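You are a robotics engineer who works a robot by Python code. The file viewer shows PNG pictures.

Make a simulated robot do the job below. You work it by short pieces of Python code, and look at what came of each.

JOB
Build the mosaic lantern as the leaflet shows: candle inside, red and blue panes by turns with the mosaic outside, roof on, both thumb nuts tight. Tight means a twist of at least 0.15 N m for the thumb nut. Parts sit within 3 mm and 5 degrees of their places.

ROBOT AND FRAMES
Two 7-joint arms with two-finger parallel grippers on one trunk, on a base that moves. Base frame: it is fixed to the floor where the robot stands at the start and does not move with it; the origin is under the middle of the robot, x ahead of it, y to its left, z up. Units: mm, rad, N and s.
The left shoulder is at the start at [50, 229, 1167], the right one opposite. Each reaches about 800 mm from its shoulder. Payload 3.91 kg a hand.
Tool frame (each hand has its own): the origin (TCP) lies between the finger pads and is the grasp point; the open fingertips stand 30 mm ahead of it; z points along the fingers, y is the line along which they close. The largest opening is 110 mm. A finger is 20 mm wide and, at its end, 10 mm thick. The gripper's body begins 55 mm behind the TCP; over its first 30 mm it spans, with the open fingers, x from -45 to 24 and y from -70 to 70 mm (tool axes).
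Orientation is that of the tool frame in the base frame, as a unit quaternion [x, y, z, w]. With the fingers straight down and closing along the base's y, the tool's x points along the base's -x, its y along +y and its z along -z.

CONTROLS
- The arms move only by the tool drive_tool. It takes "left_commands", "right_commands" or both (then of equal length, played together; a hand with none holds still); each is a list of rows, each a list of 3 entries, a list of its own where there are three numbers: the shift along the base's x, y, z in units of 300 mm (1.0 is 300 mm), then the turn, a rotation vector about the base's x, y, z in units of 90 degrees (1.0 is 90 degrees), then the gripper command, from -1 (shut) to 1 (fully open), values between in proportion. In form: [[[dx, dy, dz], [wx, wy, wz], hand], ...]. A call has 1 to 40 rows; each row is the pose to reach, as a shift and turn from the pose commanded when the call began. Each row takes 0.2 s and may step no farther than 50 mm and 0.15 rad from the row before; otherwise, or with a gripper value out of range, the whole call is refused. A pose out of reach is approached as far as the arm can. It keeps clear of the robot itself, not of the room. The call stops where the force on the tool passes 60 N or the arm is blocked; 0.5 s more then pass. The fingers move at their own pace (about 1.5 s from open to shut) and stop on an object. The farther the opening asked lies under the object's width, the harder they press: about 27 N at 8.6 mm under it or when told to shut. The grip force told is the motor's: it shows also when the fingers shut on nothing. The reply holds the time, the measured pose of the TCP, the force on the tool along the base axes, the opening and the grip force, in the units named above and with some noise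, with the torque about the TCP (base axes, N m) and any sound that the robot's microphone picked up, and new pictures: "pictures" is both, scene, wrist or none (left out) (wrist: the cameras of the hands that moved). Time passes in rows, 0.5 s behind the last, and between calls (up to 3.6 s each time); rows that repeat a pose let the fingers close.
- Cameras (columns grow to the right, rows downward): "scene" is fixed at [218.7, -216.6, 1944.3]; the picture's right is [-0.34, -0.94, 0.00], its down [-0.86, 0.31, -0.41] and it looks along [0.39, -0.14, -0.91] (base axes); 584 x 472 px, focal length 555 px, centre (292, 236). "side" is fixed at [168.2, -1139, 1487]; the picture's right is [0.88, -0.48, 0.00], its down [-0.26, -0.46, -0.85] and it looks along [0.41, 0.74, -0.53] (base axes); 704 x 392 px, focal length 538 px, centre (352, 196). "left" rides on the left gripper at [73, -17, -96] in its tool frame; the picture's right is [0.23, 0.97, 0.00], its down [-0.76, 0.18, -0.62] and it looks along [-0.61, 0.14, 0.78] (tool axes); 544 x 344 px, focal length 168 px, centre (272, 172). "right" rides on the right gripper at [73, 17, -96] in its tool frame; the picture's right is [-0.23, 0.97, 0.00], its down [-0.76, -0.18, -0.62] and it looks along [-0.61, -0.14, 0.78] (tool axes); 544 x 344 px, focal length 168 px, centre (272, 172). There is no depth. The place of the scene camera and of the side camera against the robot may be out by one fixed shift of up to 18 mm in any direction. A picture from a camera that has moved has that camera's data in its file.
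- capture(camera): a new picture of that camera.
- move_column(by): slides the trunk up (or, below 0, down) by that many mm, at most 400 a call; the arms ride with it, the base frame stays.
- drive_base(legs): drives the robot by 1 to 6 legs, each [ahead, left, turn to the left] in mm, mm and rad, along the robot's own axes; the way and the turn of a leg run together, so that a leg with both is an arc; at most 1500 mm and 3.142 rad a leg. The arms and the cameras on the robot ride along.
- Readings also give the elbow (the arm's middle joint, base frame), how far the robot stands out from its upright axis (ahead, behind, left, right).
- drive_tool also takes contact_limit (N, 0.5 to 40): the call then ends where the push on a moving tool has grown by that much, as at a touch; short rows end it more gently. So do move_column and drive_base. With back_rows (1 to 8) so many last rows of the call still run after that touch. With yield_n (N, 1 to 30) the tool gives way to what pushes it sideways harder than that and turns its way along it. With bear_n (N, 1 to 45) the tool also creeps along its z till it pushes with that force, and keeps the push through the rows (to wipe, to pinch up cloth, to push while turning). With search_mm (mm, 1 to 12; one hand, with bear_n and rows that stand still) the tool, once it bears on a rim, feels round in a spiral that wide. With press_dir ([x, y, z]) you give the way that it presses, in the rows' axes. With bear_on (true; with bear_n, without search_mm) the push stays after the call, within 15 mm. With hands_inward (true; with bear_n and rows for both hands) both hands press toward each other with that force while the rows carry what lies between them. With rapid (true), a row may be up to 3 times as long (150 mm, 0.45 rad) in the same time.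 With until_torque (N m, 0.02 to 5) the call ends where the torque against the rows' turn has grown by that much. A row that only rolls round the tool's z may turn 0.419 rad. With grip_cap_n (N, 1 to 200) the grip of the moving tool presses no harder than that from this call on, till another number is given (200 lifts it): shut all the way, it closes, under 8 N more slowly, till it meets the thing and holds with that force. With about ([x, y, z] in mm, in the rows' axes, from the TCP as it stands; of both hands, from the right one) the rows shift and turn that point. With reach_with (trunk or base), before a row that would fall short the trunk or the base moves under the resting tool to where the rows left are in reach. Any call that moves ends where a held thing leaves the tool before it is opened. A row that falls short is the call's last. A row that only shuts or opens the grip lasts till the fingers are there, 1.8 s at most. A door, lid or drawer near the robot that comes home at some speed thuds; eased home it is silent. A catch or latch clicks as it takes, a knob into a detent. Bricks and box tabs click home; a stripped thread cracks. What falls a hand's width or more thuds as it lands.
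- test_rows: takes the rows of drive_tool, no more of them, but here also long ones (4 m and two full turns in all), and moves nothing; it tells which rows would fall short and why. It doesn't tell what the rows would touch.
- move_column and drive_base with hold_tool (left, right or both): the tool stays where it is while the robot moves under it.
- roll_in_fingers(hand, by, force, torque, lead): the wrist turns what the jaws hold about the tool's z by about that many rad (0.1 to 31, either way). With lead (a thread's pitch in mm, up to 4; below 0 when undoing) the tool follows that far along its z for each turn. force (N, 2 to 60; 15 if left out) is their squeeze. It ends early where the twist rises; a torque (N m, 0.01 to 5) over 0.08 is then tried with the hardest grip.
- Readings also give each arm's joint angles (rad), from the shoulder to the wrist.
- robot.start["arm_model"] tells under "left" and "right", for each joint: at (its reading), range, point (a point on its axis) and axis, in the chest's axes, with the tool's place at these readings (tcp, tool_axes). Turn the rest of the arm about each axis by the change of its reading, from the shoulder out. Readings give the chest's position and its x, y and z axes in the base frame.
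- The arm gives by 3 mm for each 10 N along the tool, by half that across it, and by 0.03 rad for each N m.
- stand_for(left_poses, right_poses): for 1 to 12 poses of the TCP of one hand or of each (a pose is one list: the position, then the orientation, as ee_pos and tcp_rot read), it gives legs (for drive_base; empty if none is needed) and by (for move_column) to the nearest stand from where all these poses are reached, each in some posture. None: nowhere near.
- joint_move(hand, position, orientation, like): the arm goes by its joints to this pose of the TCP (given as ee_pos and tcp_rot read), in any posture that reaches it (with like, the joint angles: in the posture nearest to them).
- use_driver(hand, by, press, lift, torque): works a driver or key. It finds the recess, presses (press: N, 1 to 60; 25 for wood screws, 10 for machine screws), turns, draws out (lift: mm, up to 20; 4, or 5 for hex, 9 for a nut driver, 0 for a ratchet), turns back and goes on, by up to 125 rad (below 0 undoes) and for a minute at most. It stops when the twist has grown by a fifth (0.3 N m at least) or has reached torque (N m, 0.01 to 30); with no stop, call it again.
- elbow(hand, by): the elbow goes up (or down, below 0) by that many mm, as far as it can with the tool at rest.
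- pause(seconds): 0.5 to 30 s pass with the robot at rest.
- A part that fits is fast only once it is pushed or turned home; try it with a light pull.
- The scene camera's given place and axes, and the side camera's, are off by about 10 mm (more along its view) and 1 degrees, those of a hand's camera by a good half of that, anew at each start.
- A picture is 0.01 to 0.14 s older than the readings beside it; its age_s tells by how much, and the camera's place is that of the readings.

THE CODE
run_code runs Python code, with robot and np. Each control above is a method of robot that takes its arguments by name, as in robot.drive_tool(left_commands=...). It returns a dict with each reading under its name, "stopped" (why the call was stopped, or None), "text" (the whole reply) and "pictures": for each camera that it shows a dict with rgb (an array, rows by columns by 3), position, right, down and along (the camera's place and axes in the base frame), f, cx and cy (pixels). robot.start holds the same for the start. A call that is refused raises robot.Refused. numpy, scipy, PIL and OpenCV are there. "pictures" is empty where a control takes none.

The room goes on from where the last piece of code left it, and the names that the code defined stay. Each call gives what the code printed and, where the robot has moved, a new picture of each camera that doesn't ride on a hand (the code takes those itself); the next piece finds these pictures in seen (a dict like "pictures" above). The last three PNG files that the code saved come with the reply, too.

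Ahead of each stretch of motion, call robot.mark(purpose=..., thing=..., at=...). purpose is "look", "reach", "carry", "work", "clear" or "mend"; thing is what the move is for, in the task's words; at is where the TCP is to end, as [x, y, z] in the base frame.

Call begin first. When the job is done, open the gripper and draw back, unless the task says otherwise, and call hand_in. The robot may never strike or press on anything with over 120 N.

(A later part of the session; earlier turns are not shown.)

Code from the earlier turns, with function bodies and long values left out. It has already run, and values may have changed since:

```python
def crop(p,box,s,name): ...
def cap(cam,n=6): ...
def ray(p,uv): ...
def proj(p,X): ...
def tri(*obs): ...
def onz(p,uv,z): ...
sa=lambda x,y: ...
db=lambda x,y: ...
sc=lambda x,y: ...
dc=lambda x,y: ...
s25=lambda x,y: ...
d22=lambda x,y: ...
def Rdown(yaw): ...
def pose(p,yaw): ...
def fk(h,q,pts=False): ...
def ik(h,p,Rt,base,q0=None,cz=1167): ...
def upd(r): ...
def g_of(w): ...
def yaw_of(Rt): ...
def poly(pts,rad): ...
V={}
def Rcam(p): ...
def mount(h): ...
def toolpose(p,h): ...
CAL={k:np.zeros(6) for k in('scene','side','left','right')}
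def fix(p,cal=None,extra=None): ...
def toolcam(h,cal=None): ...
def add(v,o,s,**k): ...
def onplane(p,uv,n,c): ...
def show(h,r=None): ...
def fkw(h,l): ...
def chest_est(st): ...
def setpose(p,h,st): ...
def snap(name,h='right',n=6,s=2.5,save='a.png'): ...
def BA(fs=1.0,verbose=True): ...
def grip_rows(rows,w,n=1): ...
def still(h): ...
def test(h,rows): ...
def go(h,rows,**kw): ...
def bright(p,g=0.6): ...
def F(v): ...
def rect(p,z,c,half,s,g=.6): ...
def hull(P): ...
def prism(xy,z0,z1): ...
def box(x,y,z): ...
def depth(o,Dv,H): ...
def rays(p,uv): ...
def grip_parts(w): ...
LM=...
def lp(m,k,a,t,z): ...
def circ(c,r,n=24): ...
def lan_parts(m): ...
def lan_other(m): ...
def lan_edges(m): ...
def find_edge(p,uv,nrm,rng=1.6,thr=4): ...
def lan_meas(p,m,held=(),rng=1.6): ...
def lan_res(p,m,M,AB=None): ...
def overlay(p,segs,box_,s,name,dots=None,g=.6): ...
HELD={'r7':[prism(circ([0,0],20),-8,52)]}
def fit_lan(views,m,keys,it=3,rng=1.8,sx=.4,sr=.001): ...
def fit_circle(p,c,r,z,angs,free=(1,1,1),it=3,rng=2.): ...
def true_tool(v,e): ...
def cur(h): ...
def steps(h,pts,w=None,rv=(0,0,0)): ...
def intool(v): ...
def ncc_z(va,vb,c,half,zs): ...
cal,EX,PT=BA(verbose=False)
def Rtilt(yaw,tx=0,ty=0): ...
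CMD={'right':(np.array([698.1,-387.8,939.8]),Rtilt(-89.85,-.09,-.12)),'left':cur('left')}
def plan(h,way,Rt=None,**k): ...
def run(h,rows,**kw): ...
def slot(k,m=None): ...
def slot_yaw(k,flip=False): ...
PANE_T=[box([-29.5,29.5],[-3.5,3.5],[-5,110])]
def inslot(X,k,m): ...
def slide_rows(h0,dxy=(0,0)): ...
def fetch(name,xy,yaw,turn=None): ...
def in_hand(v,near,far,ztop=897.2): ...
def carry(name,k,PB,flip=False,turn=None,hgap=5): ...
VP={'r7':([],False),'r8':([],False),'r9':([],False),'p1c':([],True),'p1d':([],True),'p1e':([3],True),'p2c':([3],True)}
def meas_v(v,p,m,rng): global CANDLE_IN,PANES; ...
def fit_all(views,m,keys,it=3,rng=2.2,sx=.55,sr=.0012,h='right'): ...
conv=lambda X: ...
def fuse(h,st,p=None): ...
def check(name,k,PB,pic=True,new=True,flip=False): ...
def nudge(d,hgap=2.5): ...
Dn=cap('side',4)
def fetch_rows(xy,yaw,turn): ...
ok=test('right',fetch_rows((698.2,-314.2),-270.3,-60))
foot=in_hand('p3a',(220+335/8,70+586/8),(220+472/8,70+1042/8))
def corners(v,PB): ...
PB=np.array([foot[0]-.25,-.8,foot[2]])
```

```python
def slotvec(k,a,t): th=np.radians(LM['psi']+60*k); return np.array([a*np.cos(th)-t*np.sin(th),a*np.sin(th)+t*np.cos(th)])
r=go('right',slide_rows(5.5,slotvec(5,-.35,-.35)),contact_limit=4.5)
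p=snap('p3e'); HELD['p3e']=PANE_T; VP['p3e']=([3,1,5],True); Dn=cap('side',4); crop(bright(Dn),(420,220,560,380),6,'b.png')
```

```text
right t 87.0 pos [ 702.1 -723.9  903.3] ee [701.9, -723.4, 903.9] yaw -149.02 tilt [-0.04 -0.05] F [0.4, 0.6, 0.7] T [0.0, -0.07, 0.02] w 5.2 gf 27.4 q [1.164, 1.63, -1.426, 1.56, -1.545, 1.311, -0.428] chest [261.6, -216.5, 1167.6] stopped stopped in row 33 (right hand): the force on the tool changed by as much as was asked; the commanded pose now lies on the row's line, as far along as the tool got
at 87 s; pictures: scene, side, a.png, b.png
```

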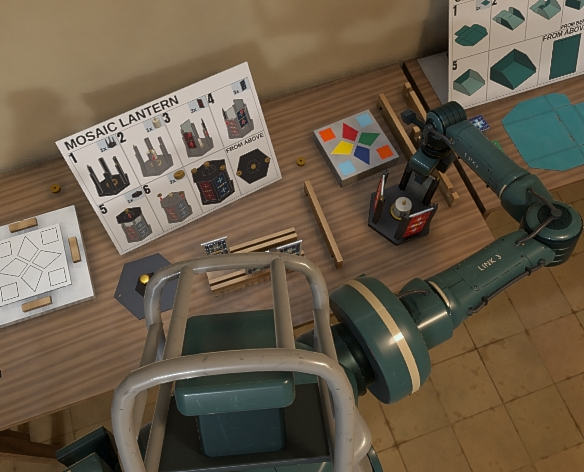

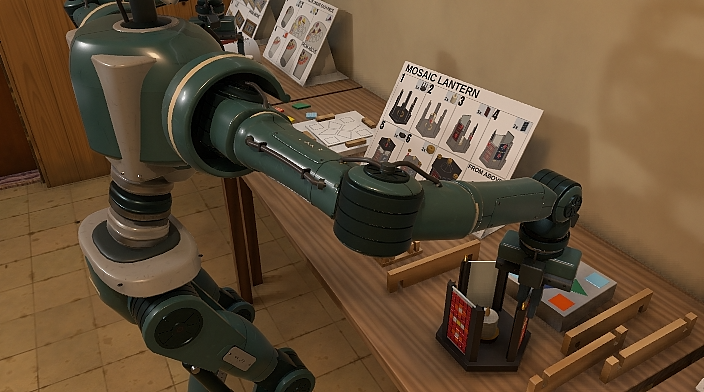

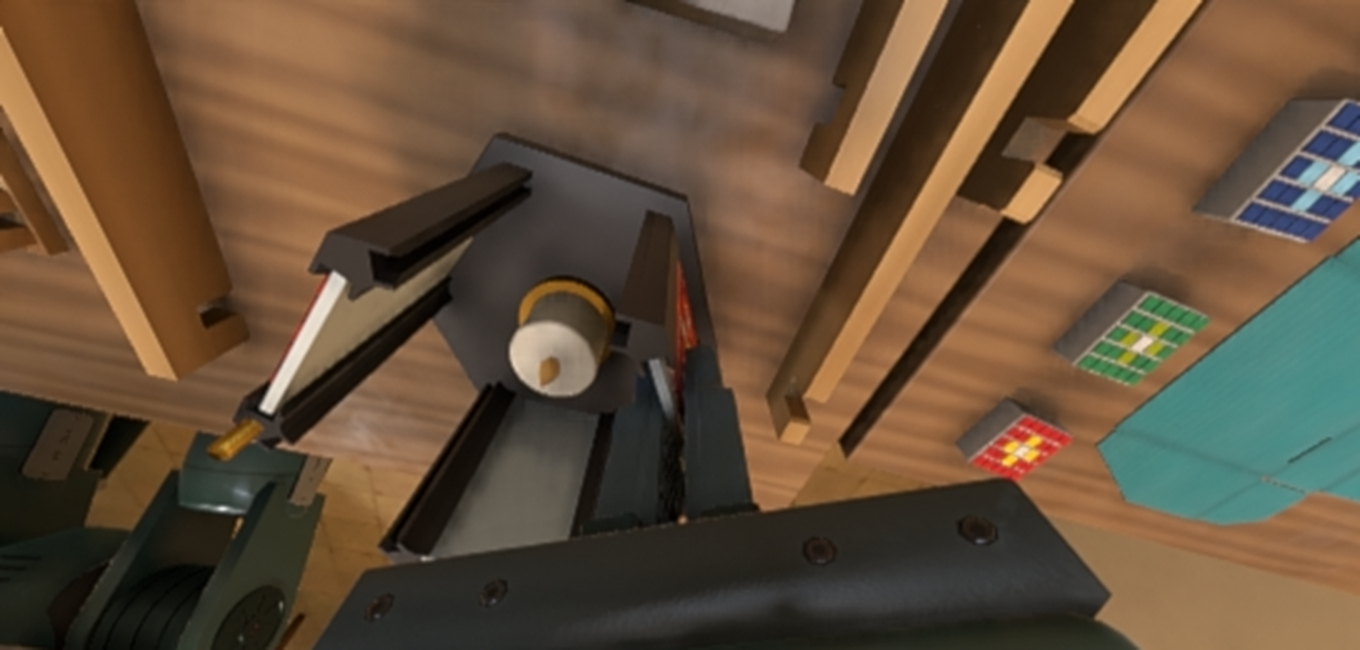

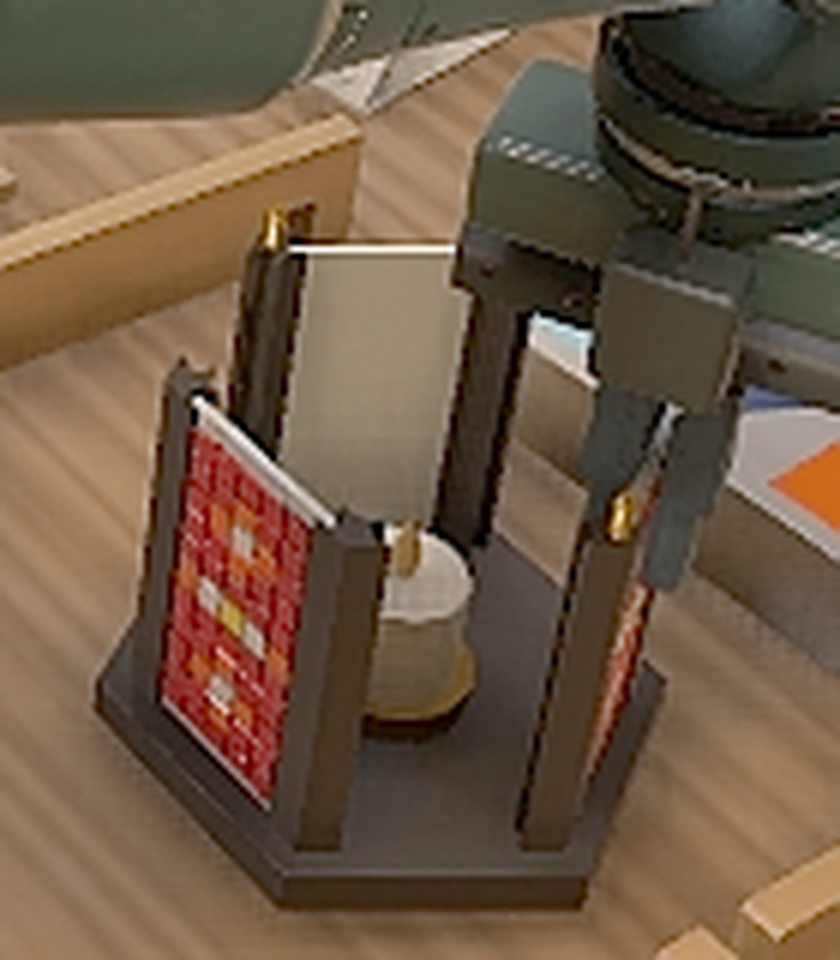

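```python
PANES=[3,1,5]
fetch('first blue pane',(638.3,-386.4),-90.3,60)
p=snap('p4a'); crop(bright(p),(220,70,340,210),8,'b.png')
m,cal,ex=fit_all(['r7','r8','r9','p1c','p1e','p2c','p2d','p2e','p3c','p3e'],LM,['cx','cy','psi','z0','z1','ao','ai','tr','ab','bias'],rng=3,it=4)
```

```text
err [-1.67  0.37 -0.06] [-0.07  0.04 -0.15]
right t 87.6 pos [ 700.9 -723.6  903.2] ee [700.8, -723.1, 903.9] yaw -149.09 tilt [-0.04 -0.06] F [-1.3, 0.4, -0.4] T [-0.02, -0.03, 0.03] w 23.8 gf 0.0 q [1.162, 1.634, -1.426, 1.566, -1.545, 1.309, -0.424] chest [261.7, -216.6, 1167.7] stopped None
  err [0.74 0.92 0.05] [-0.16  0.18  0.14]
right t 91.4 pos [ 639.  -385.5  894. ] ee [639.2, -385.6, 894.5] yaw -90.16 tilt [-0.18 -0.16] F [-1.3, 0.4, 0.1] T [0.01, 0.02, 0.02] w 23.8 gf 0.1 q [1.124, 1.105, -1.384, 2.239, -1.857, 1.527, -0.262] chest [261.7, -216.6, 1167.9] stopped None
r7 176 rms 0.35 [-0.83 -0.02  0.05 -0.39 -0.52 -0.23] ee-fk [ 0.9 -0.2 -0.4]
r8 290 rms 0.14 [-0.13  0.58  0.06  0.07  0.26  0.95] ee-fk [-1.2 -0.1  0.5]
r9 294 rms 0.16 [-0.36  0.4  -0.2  -0.14  0.85 -0.13] ee-fk [-1.   1.2 -0.3]
p1c 188 rms 0.18 [ 0.51  0.14 -0.9   0.09  0.4   1.53] ee-fk [0.4 0.2 0.1]
p1e 358 rms 0.20 [-0.12 -0.07  0.34  0.09 -0.39 -0.6 ] ee-fk [-0.2  0.   0.3]
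p2c 150 rms 0.18 [ 0.37 -0.62  0.22 -0.17 -0.55  0.35] ee-fk [ 0.7 -1.6  1. ]
p2d 149 rms 0.17 [-0.15 -0.09  0.04 -0.12 -0.06  0.39] ee-fk [ 0.4 -0.5  0. ]
p2e 269 rms 0.14 [-0.25  0.09  0.22  0.82 -0.12 -0.06] ee-fk [ 0.2  0.1 -0.3]
p3c 87 rms 0.23 [ 0.26 -0.18 -0.2  -0.32 -0.36 -0.51] ee-fk [0.1 0.2 0.4]
p3e 166 rms 0.13 [ 0.69 -0.24  0.01 -0.32 -0.86 -1.88] ee-fk [-0.2  0.5  0.6]
{'cx': (670.94, 0.28), 'cy': (-674.31, 0.26), 'psi': (1.13, 0.16), 'z0': (794.1, 0.76), 'z1': (907.7, 0.61), 'ao': (62.95, 0.16), 'ai': (53.05, 0.14), 'tr': (24.67, 0.07), 'ab': (71.32, 0.19), 'bias': (-0.26, 0.04)}
mount [-0.45 -1.63 -3.48] [-0.38  0.05 -0.38] was [-0.53 -1.57 -3.43] [-0.37  0.04 -0.41] [0.32 0.35 0.55] [ 0.05415324  0.0912767  -0.00156849]
at 91 s; pictures: scene, side, a.png, b.png
```

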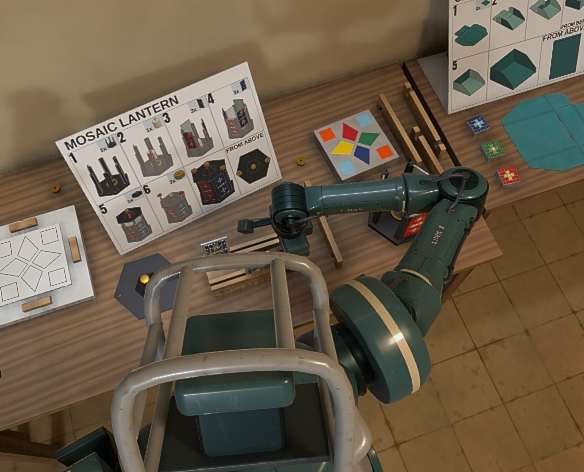

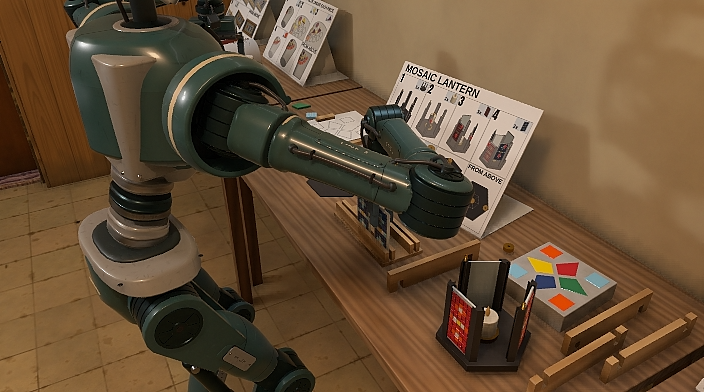

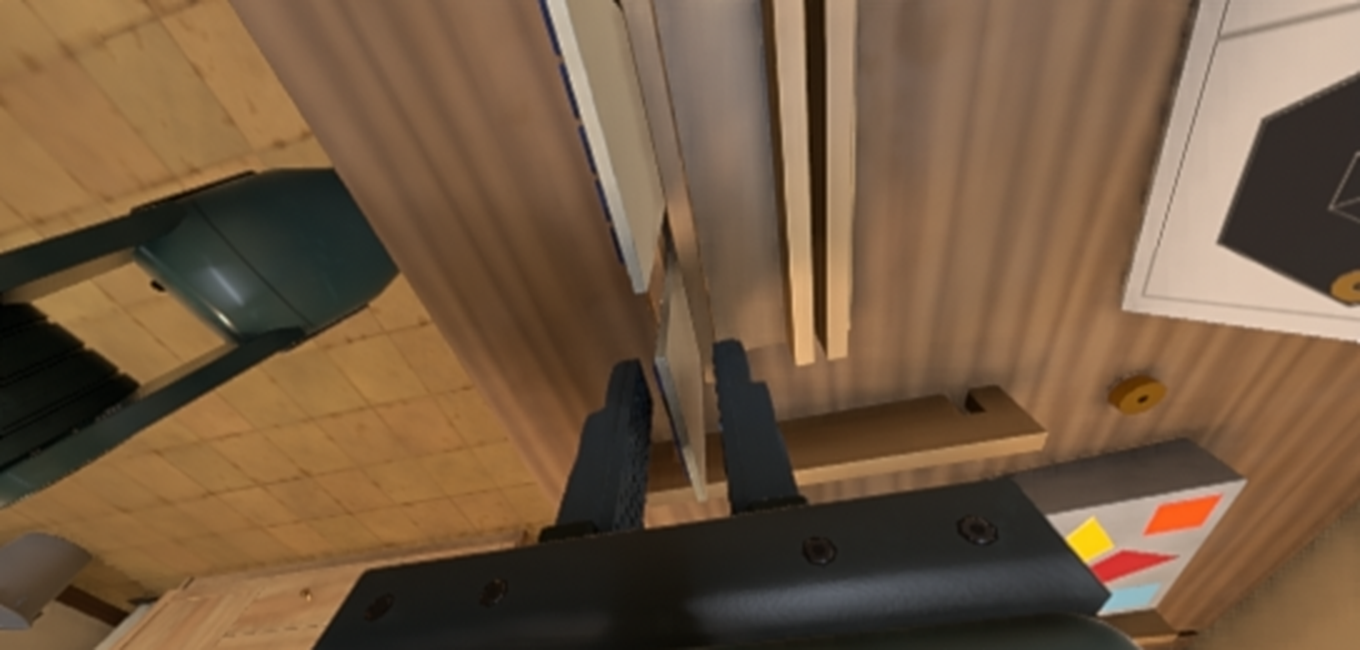

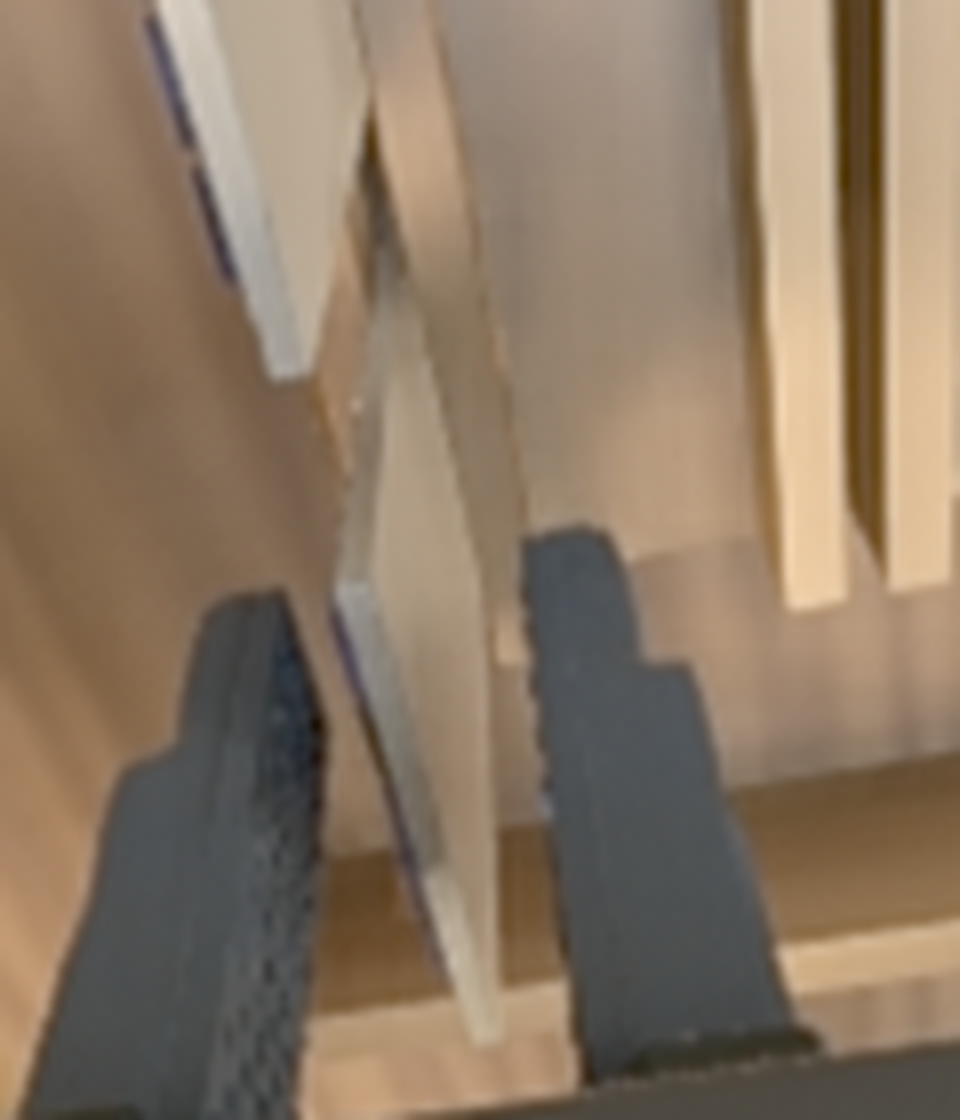

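```python
LM.update(m); CAL.update(cal); EX.update(ex)
foot=in_hand('p4a',(220+351/8,70+582/8),(220+486/8,70+1046/8))
PB=np.array([foot[0]-.25,1.3,foot[2]])
carry('first blue pane',4,PB,turn=60)
d,e=check('p4c',4,PB); corners('p4c',PB); crop(V['p4c'],(0,0,544,260),2.5,'b.png')
```

```text
corners [ 639.5 -359.   897.2] [ 639.3 -415.4  897.2] width 56.5
top [-1.65  0.36 -3.15] foot [ -1.33   0.7  109.45]
  err [0.43 1.07 0.28] [-0.07 -0.12  0.12]
right t 92.4 pos [ 638.8 -385.2  894.3] ee [639.2, -385.5, 894.6] yaw -90.16 tilt [ 0.09 -0.09] F [1.9, -0.3, 0.7] T [-0.04, -0.14, 0.0] w 5.0 gf 26.4 q [1.124, 1.105, -1.384, 2.243, -1.861, 1.527, -0.258] chest [261.8, -216.6, 1167.9] stopped None
  err [ 0.27 -1.02 -1.27] [ 0.15 -0.13 -0.07]
right t 96.5 pos [ 641.  -726.4 1020.9] ee [641.1, -726.0, 1020.9] yaw -28.94 tilt [0.21 0.11] F [-0.7, -0.1, -1.4] T [-0.03, 0.0, 0.03] w 4.9 gf 27.0 q [1.344, 1.866, -1.272, 1.784, -1.489, 1.632, -2.522] chest [261.7, -216.7, 1168.2] stopped None
p4c 103 rms 0.23 [ 0.16 -0.24 -0.1   0.15  0.13  0.47]
{'bias': (-0.36, 0.06)}
foot in slot (vision) [0.47 1.04 3.62] (readings) [0.39 0.82 3.74] top [  0.87   0.8  116.22] yaw off -0.04
corners [39.  9.] foot x -1.97 top x -2.73 PB [ -1.58   1.3  109.45]
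at 96 s; pictures: scene, side, a.png, b.png
```

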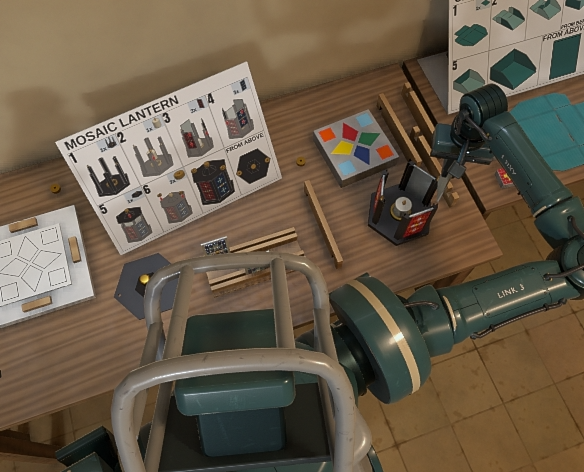

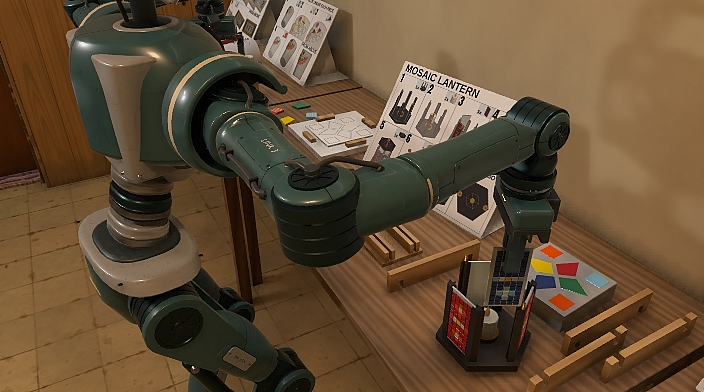

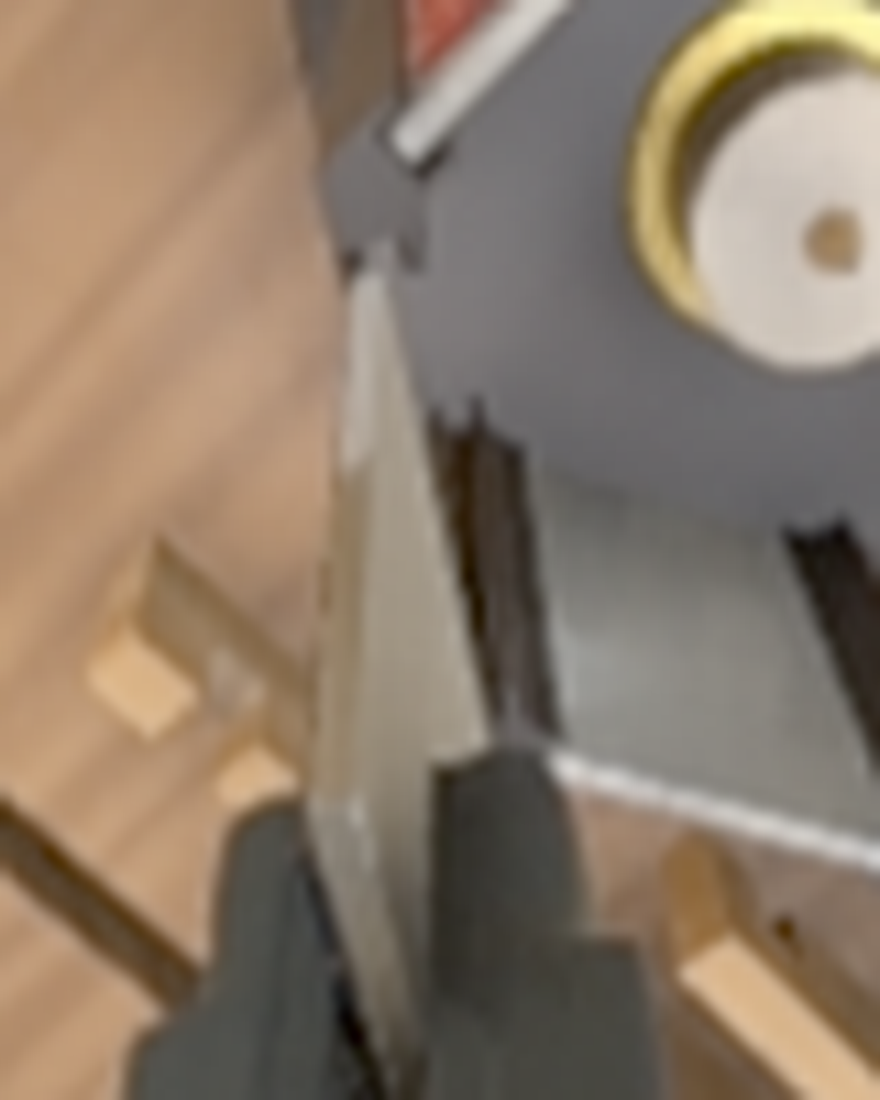

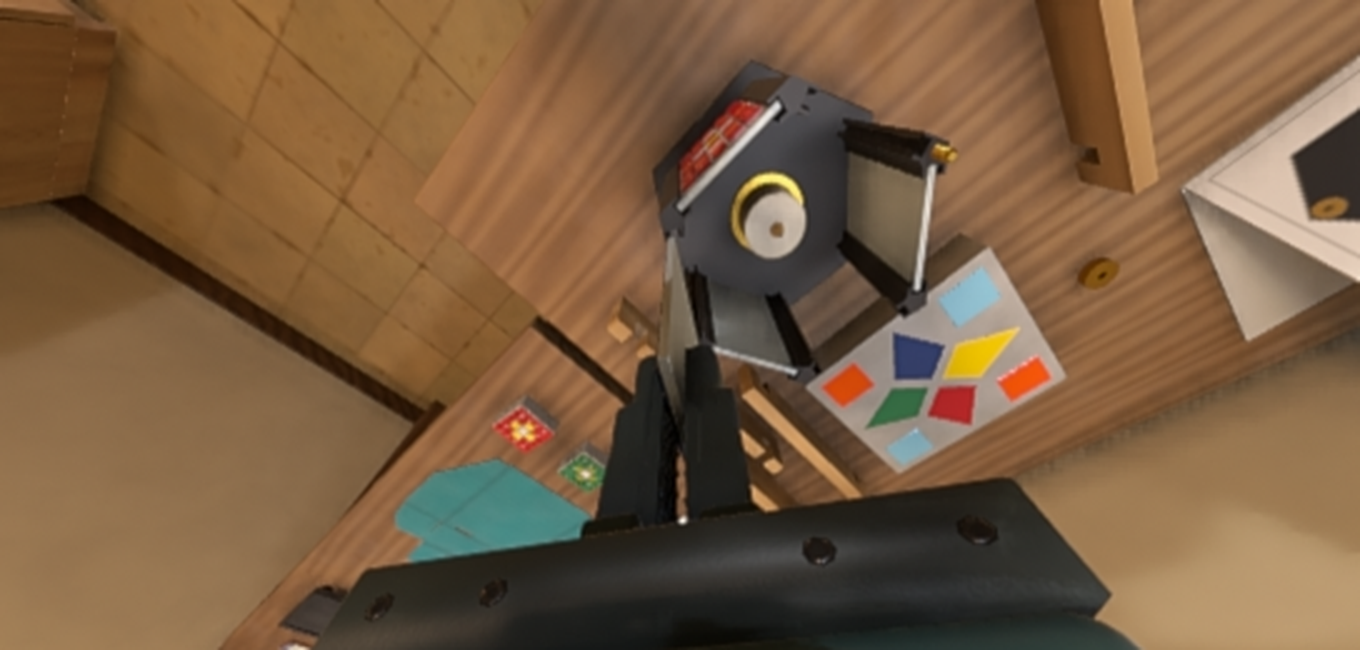

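```python
def slide(k,e,name):
    dxy=slotvec(k,-e[0],-e[1]); rows=slide_rows(e[2],dxy)
    if e[2]<5: rows=steps('right',[[dxy[0],dxy[1],-.4]])+rows
    r=go('right',rows,contact_limit=4.5)
    p=snap(name); HELD[name]=PANE_T; VP[name]=(PANES+[k],True); Dn=cap('side',4); crop(bright(Dn),(420,220,560,380),6,'b.png')
slide(4,[.5,1.05,3.6],'p4e')
```

```text
right t 103.9 pos [ 640.9 -724.8  901.8] ee [640.6, -724.5, 901.1] yaw -28.93 tilt [0.23 0.14] F [0.9, 0.6, 0.1] T [-0.02, -0.01, -0.04] w 4.9 gf 26.6 q [1.234, 1.822, -1.557, 1.768, -1.548, 1.243, -2.51] chest [261.7, -216.6, 1167.5] stopped stopped in row 34 (right hand): the force on the tool changed by as much as was asked; the commanded pose now lies on the row's line, as far along as the tool got
at 104 s; pictures: scene, side, a.png, b.png
```

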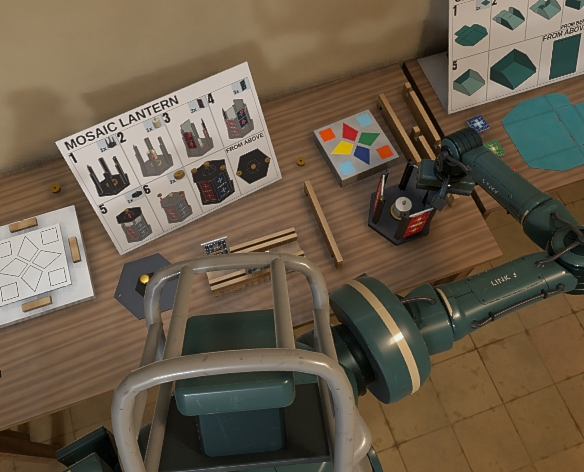

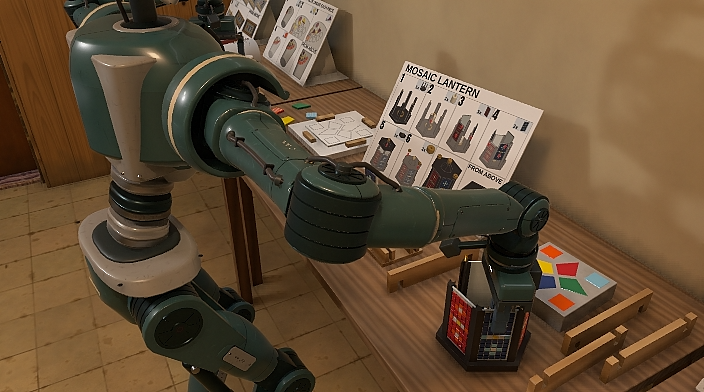

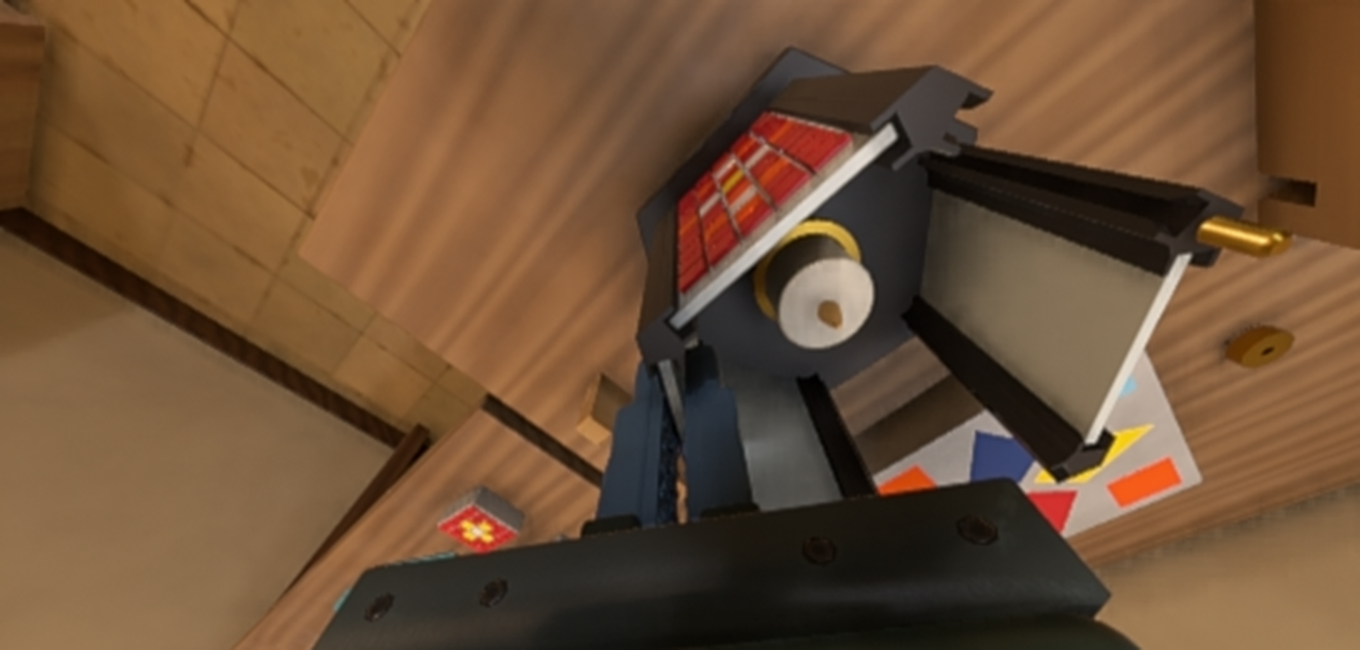

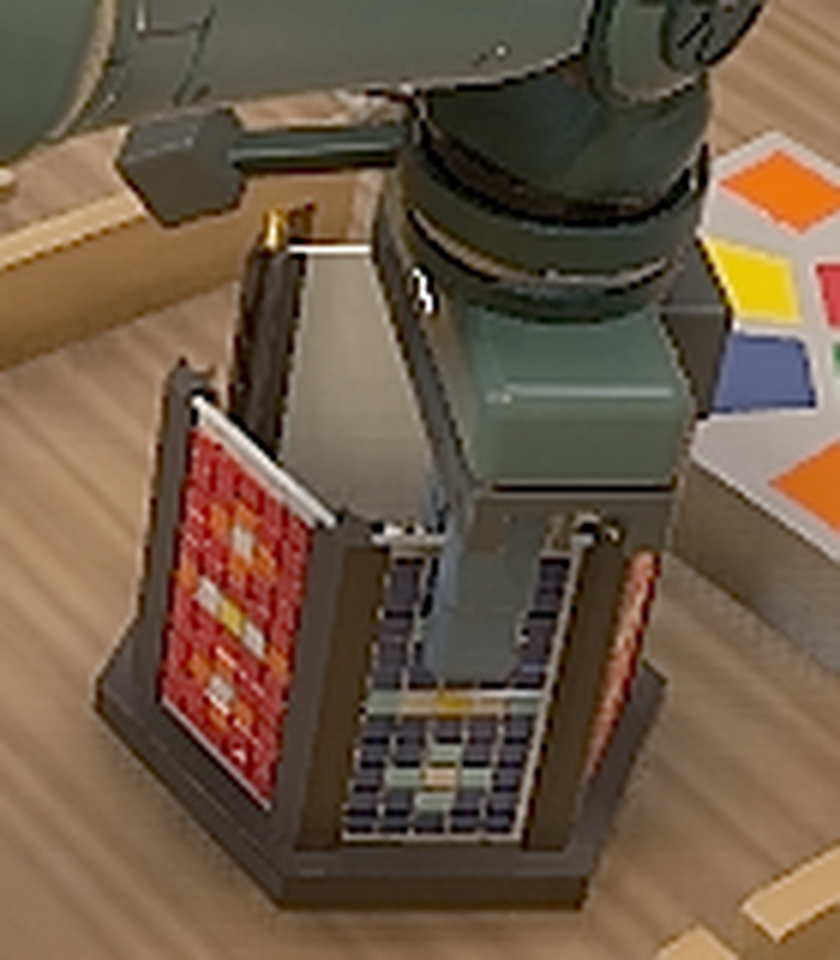

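```python
PANES=[3,1,5,4]
fetch('second blue pane',(638.5,-313.7),-90.3,-60)
p=snap('p5a'); crop(bright(p),(220,70,340,210),8,'b.png')
```

```text
err [-0.41  0.41 -0.03] [ 0.16 -0.06 -0.09]
right t 104.4 pos [ 639.7 -724.2  901.7] ee [640.2, -723.3, 901.1] yaw -28.97 tilt [0.16 0.14] F [0.4, 0.2, 0.4] T [-0.01, 0.02, -0.04] w 24.2 gf 0.1 q [1.232, 1.826, -1.557, 1.773, -1.548, 1.243, -2.508] chest [261.7, -216.6, 1167.5] stopped None
  err [-0.29  1.24  0.85] [-0.1   0.12 -0.2 ]
right t 108.5 pos [ 638.2 -312.5  894.9] ee [638.6, -312.9, 894.6] yaw -90.50 tilt [-0.12 -0.1 ] F [-0.4, 0.0, 0.1] T [-0.03, 0.02, -0.04] w 24.2 gf 0.1 q [1.213, 0.848, -1.468, 2.169, -1.857, 1.567, -0.068] chest [261.6, -216.6, 1167.3] stopped None
at 108 s; pictures: scene, side, a.png, b.png
```

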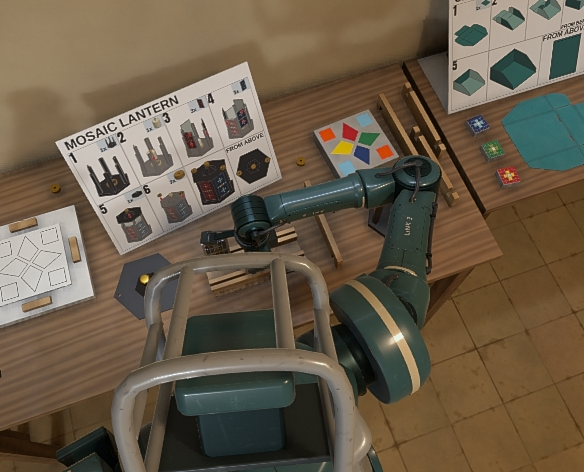

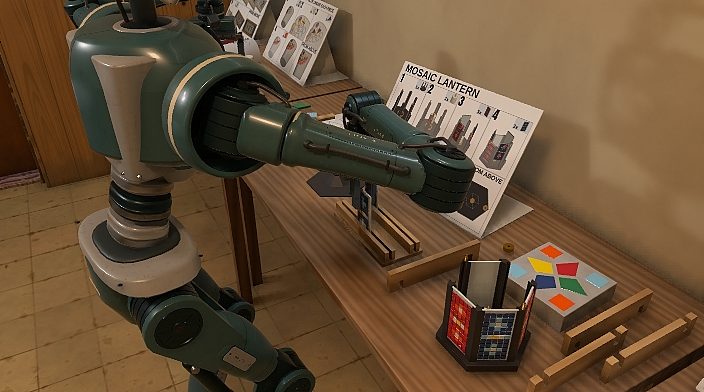

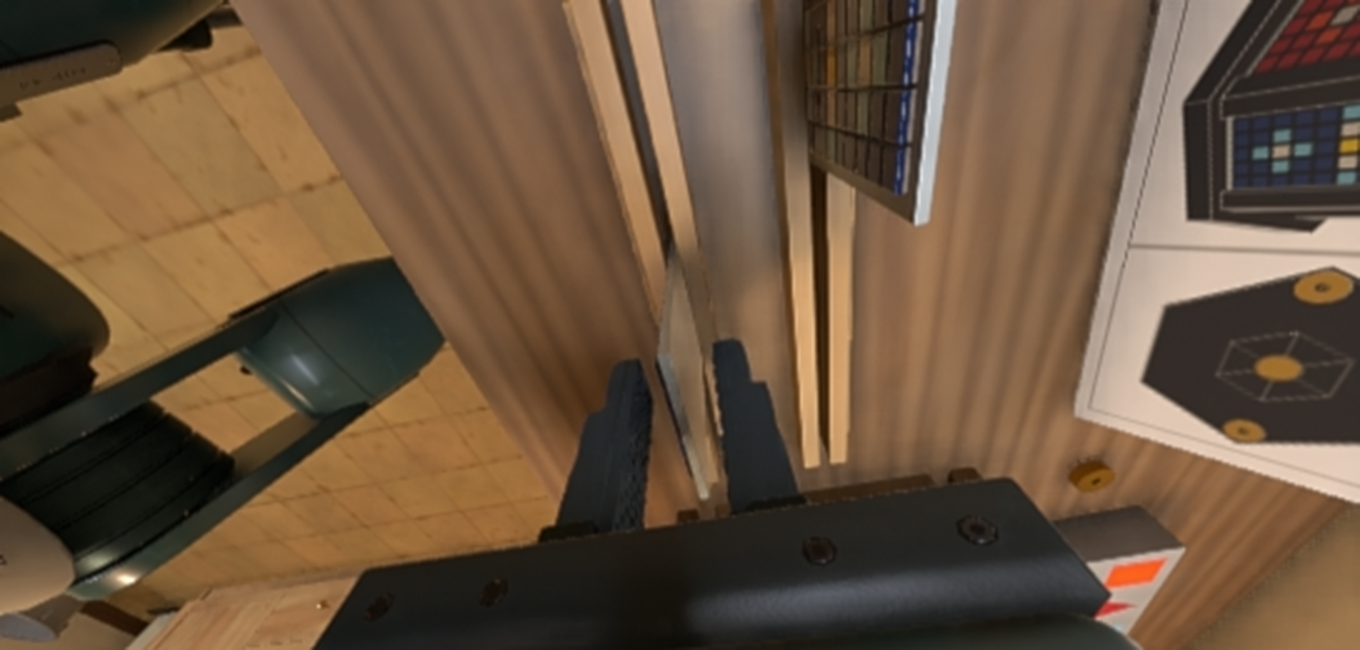

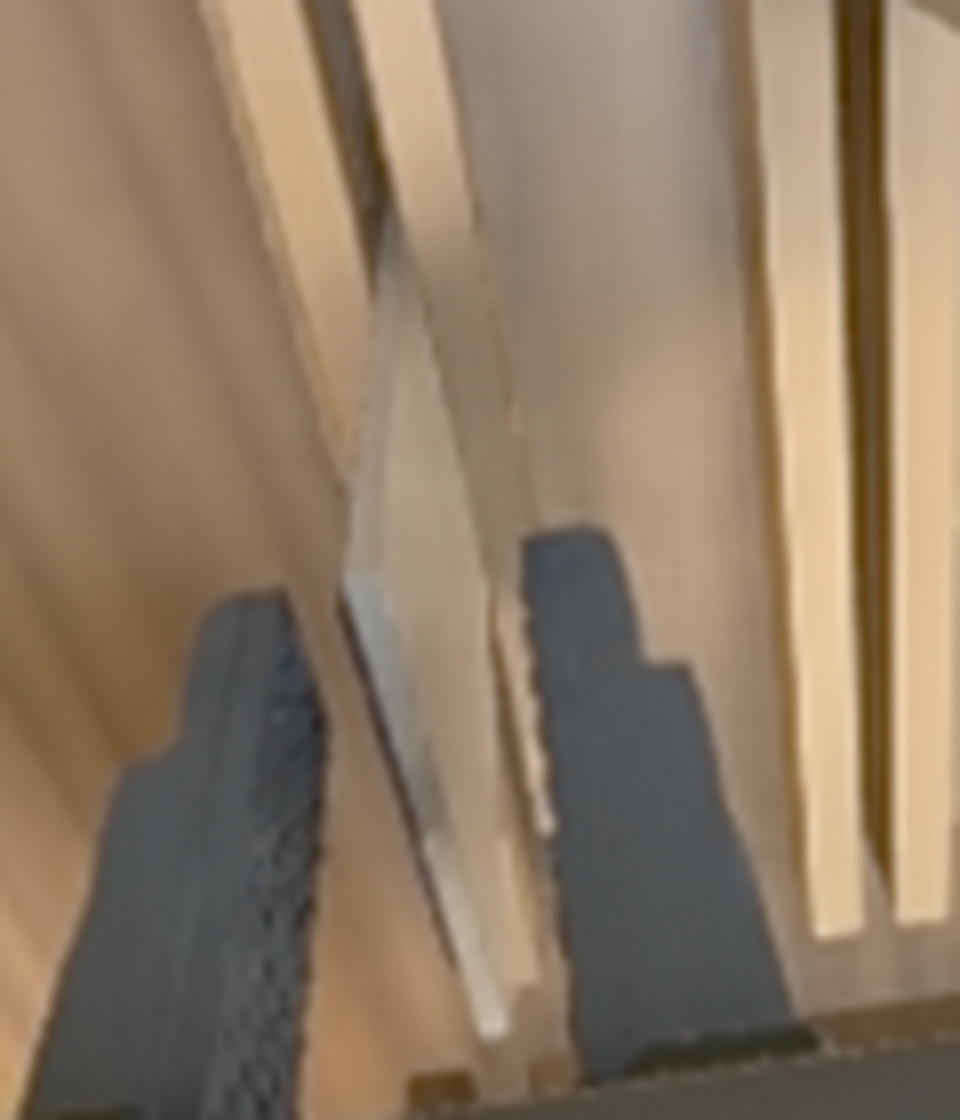

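```python
foot=in_hand('p5a',(220+360/8,70+574/8),(220+493/8,70+1038/8)); print('b1R',onz(fix(V['p5a']),s25(922,224),897.2))
PB=np.array([foot[0]-.25,1.3,foot[2]])
carry('second blue pane',2,PB,turn=-60)
d,e=check('p5c',2,PB); corners('p5c',PB); crop(V['p5c'],(0,0,544,260),2.5,'b.png')
```

```text
corners [ 639.5 -285.8  897.2] [ 639.1 -342.2  897.2] width 56.4
top [-1.51  1.13 -2.34] foot [ -1.31   1.36 110.25]
b1R [ 700.05463493 -268.64606801  897.2       ]
  err [0.76 1.02 0.9 ] [-0.13 -0.21 -0.1 ]
right t 109.4 pos [ 639.2 -312.5  895. ] ee [639.3, -311.8, 895.1] yaw -90.43 tilt [ 0.19 -0.14] F [2.4, 0.1, -0.7] T [0.01, -0.14, 0.01] w 5.0 gf 26.5 q [1.213, 0.85, -1.468, 2.169, -1.862, 1.567, -0.07] chest [261.8, -216.6, 1167.3] stopped None
  err [-0.8  -0.02  1.81] [0.09 0.21 0.28]
right t 113.2 pos [ 641.1 -622.6 1024.8] ee [641.2, -622.3, 1025.3] yaw -148.59 tilt [-0.33  0.01] F [0.9, 0.5, -0.2] T [0.02, 0.0, -0.02] w 4.9 gf 27.1 q [1.395, 1.773, -1.262, 2.054, -1.473, 1.681, -0.072] chest [261.7, -216.6, 1167.7] stopped None
p5c 49 rms 0.13 [ 0.17 -0.44 -0.24 -0.22 -0.17  0.38]
{'bias': (-0.31, 0.13)}
foot in slot (vision) [0.18 1.03 6.56] (readings) [0.73 0.95 6.81] top [ -0.14   0.49 119.16] yaw off 0.31
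corners [39. 18.] foot x -1.54 top x -0.90 PB [ -1.56   1.3  110.25]
at 113 s; pictures: scene, side, a.png, b.png
```

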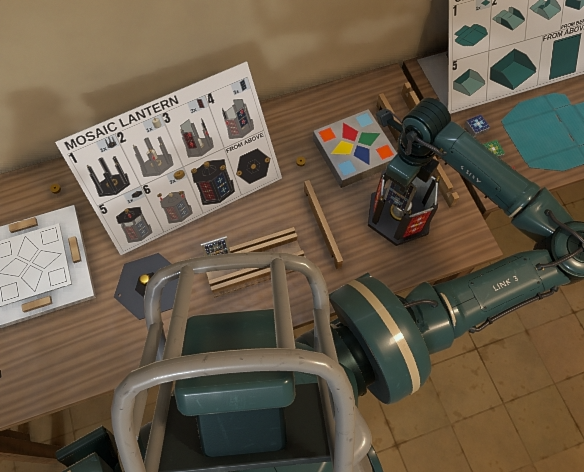

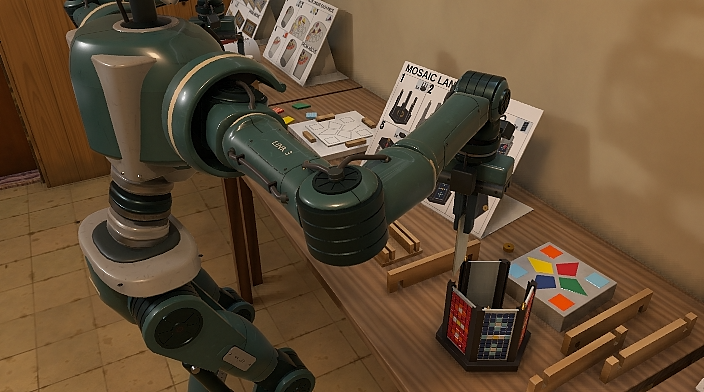

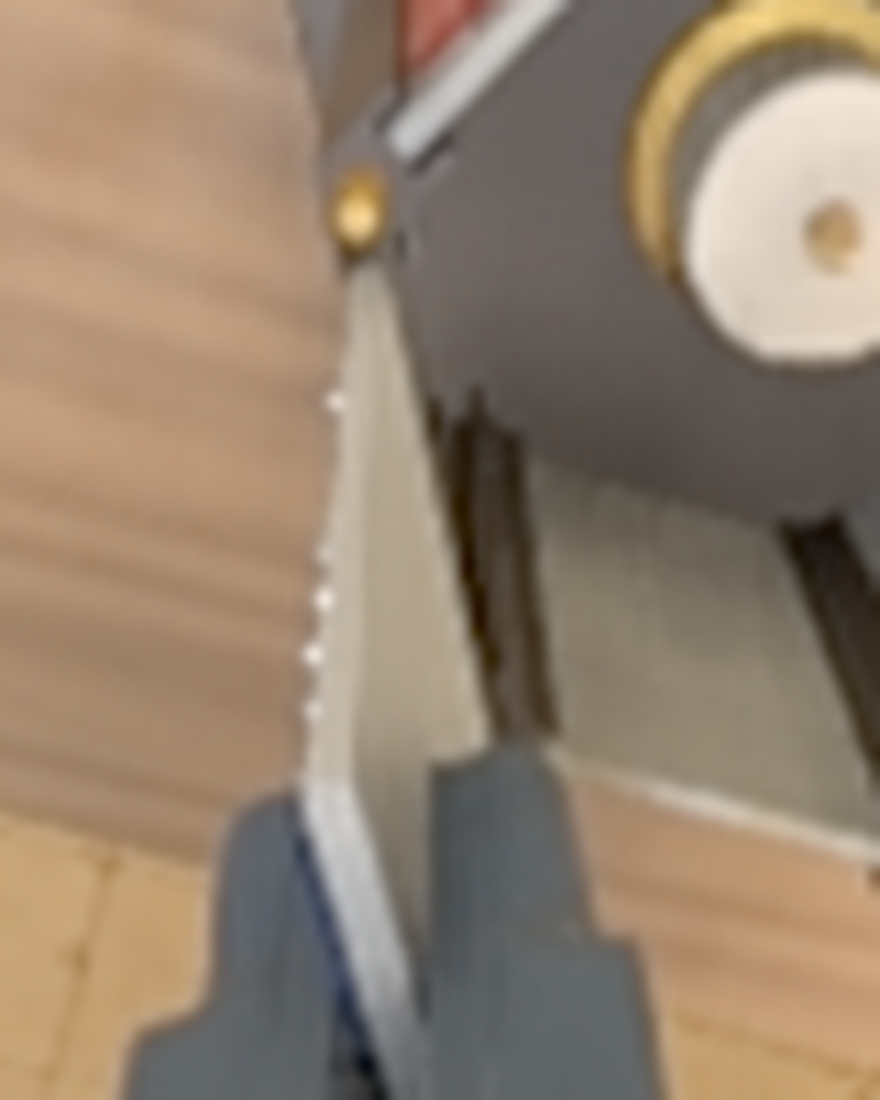

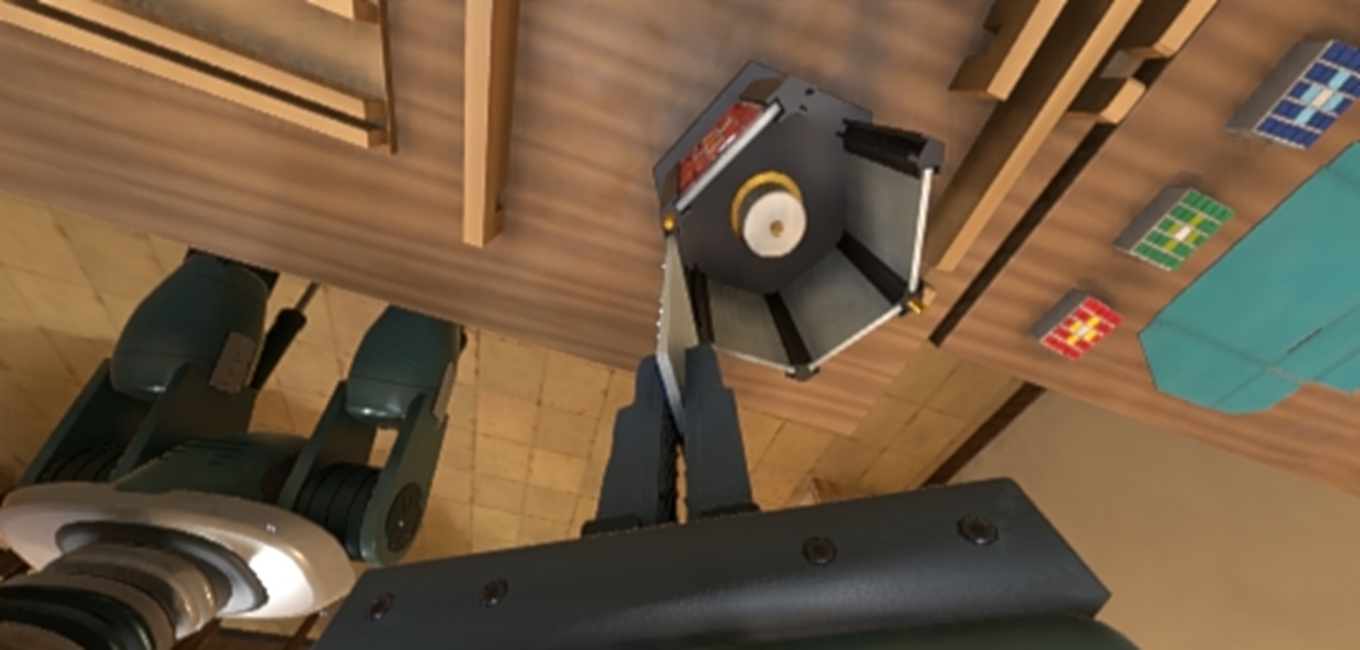

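```python
slide(2,[.2,.55,6.5],'p5e')
```

```text
right t 115.4 pos [ 642.7 -623.1 1015. ] ee [642.5, -623.0, 1015.5] yaw -148.58 tilt [-0.26  0.02] F [-0.2, -0.8, 0.4] T [-0.01, -0.03, -0.01] w 4.9 gf 27.2 q [1.375, 1.773, -1.278, 2.053, -1.487, 1.646, -0.075] chest [261.6, -216.6, 1167.6] stopped stopped in row 8 (right hand): the force on the tool changed by as much as was asked; the commanded pose now lies on the row's line, as far along as the tool got
at 115 s; pictures: scene, side, a.png, b.png
```

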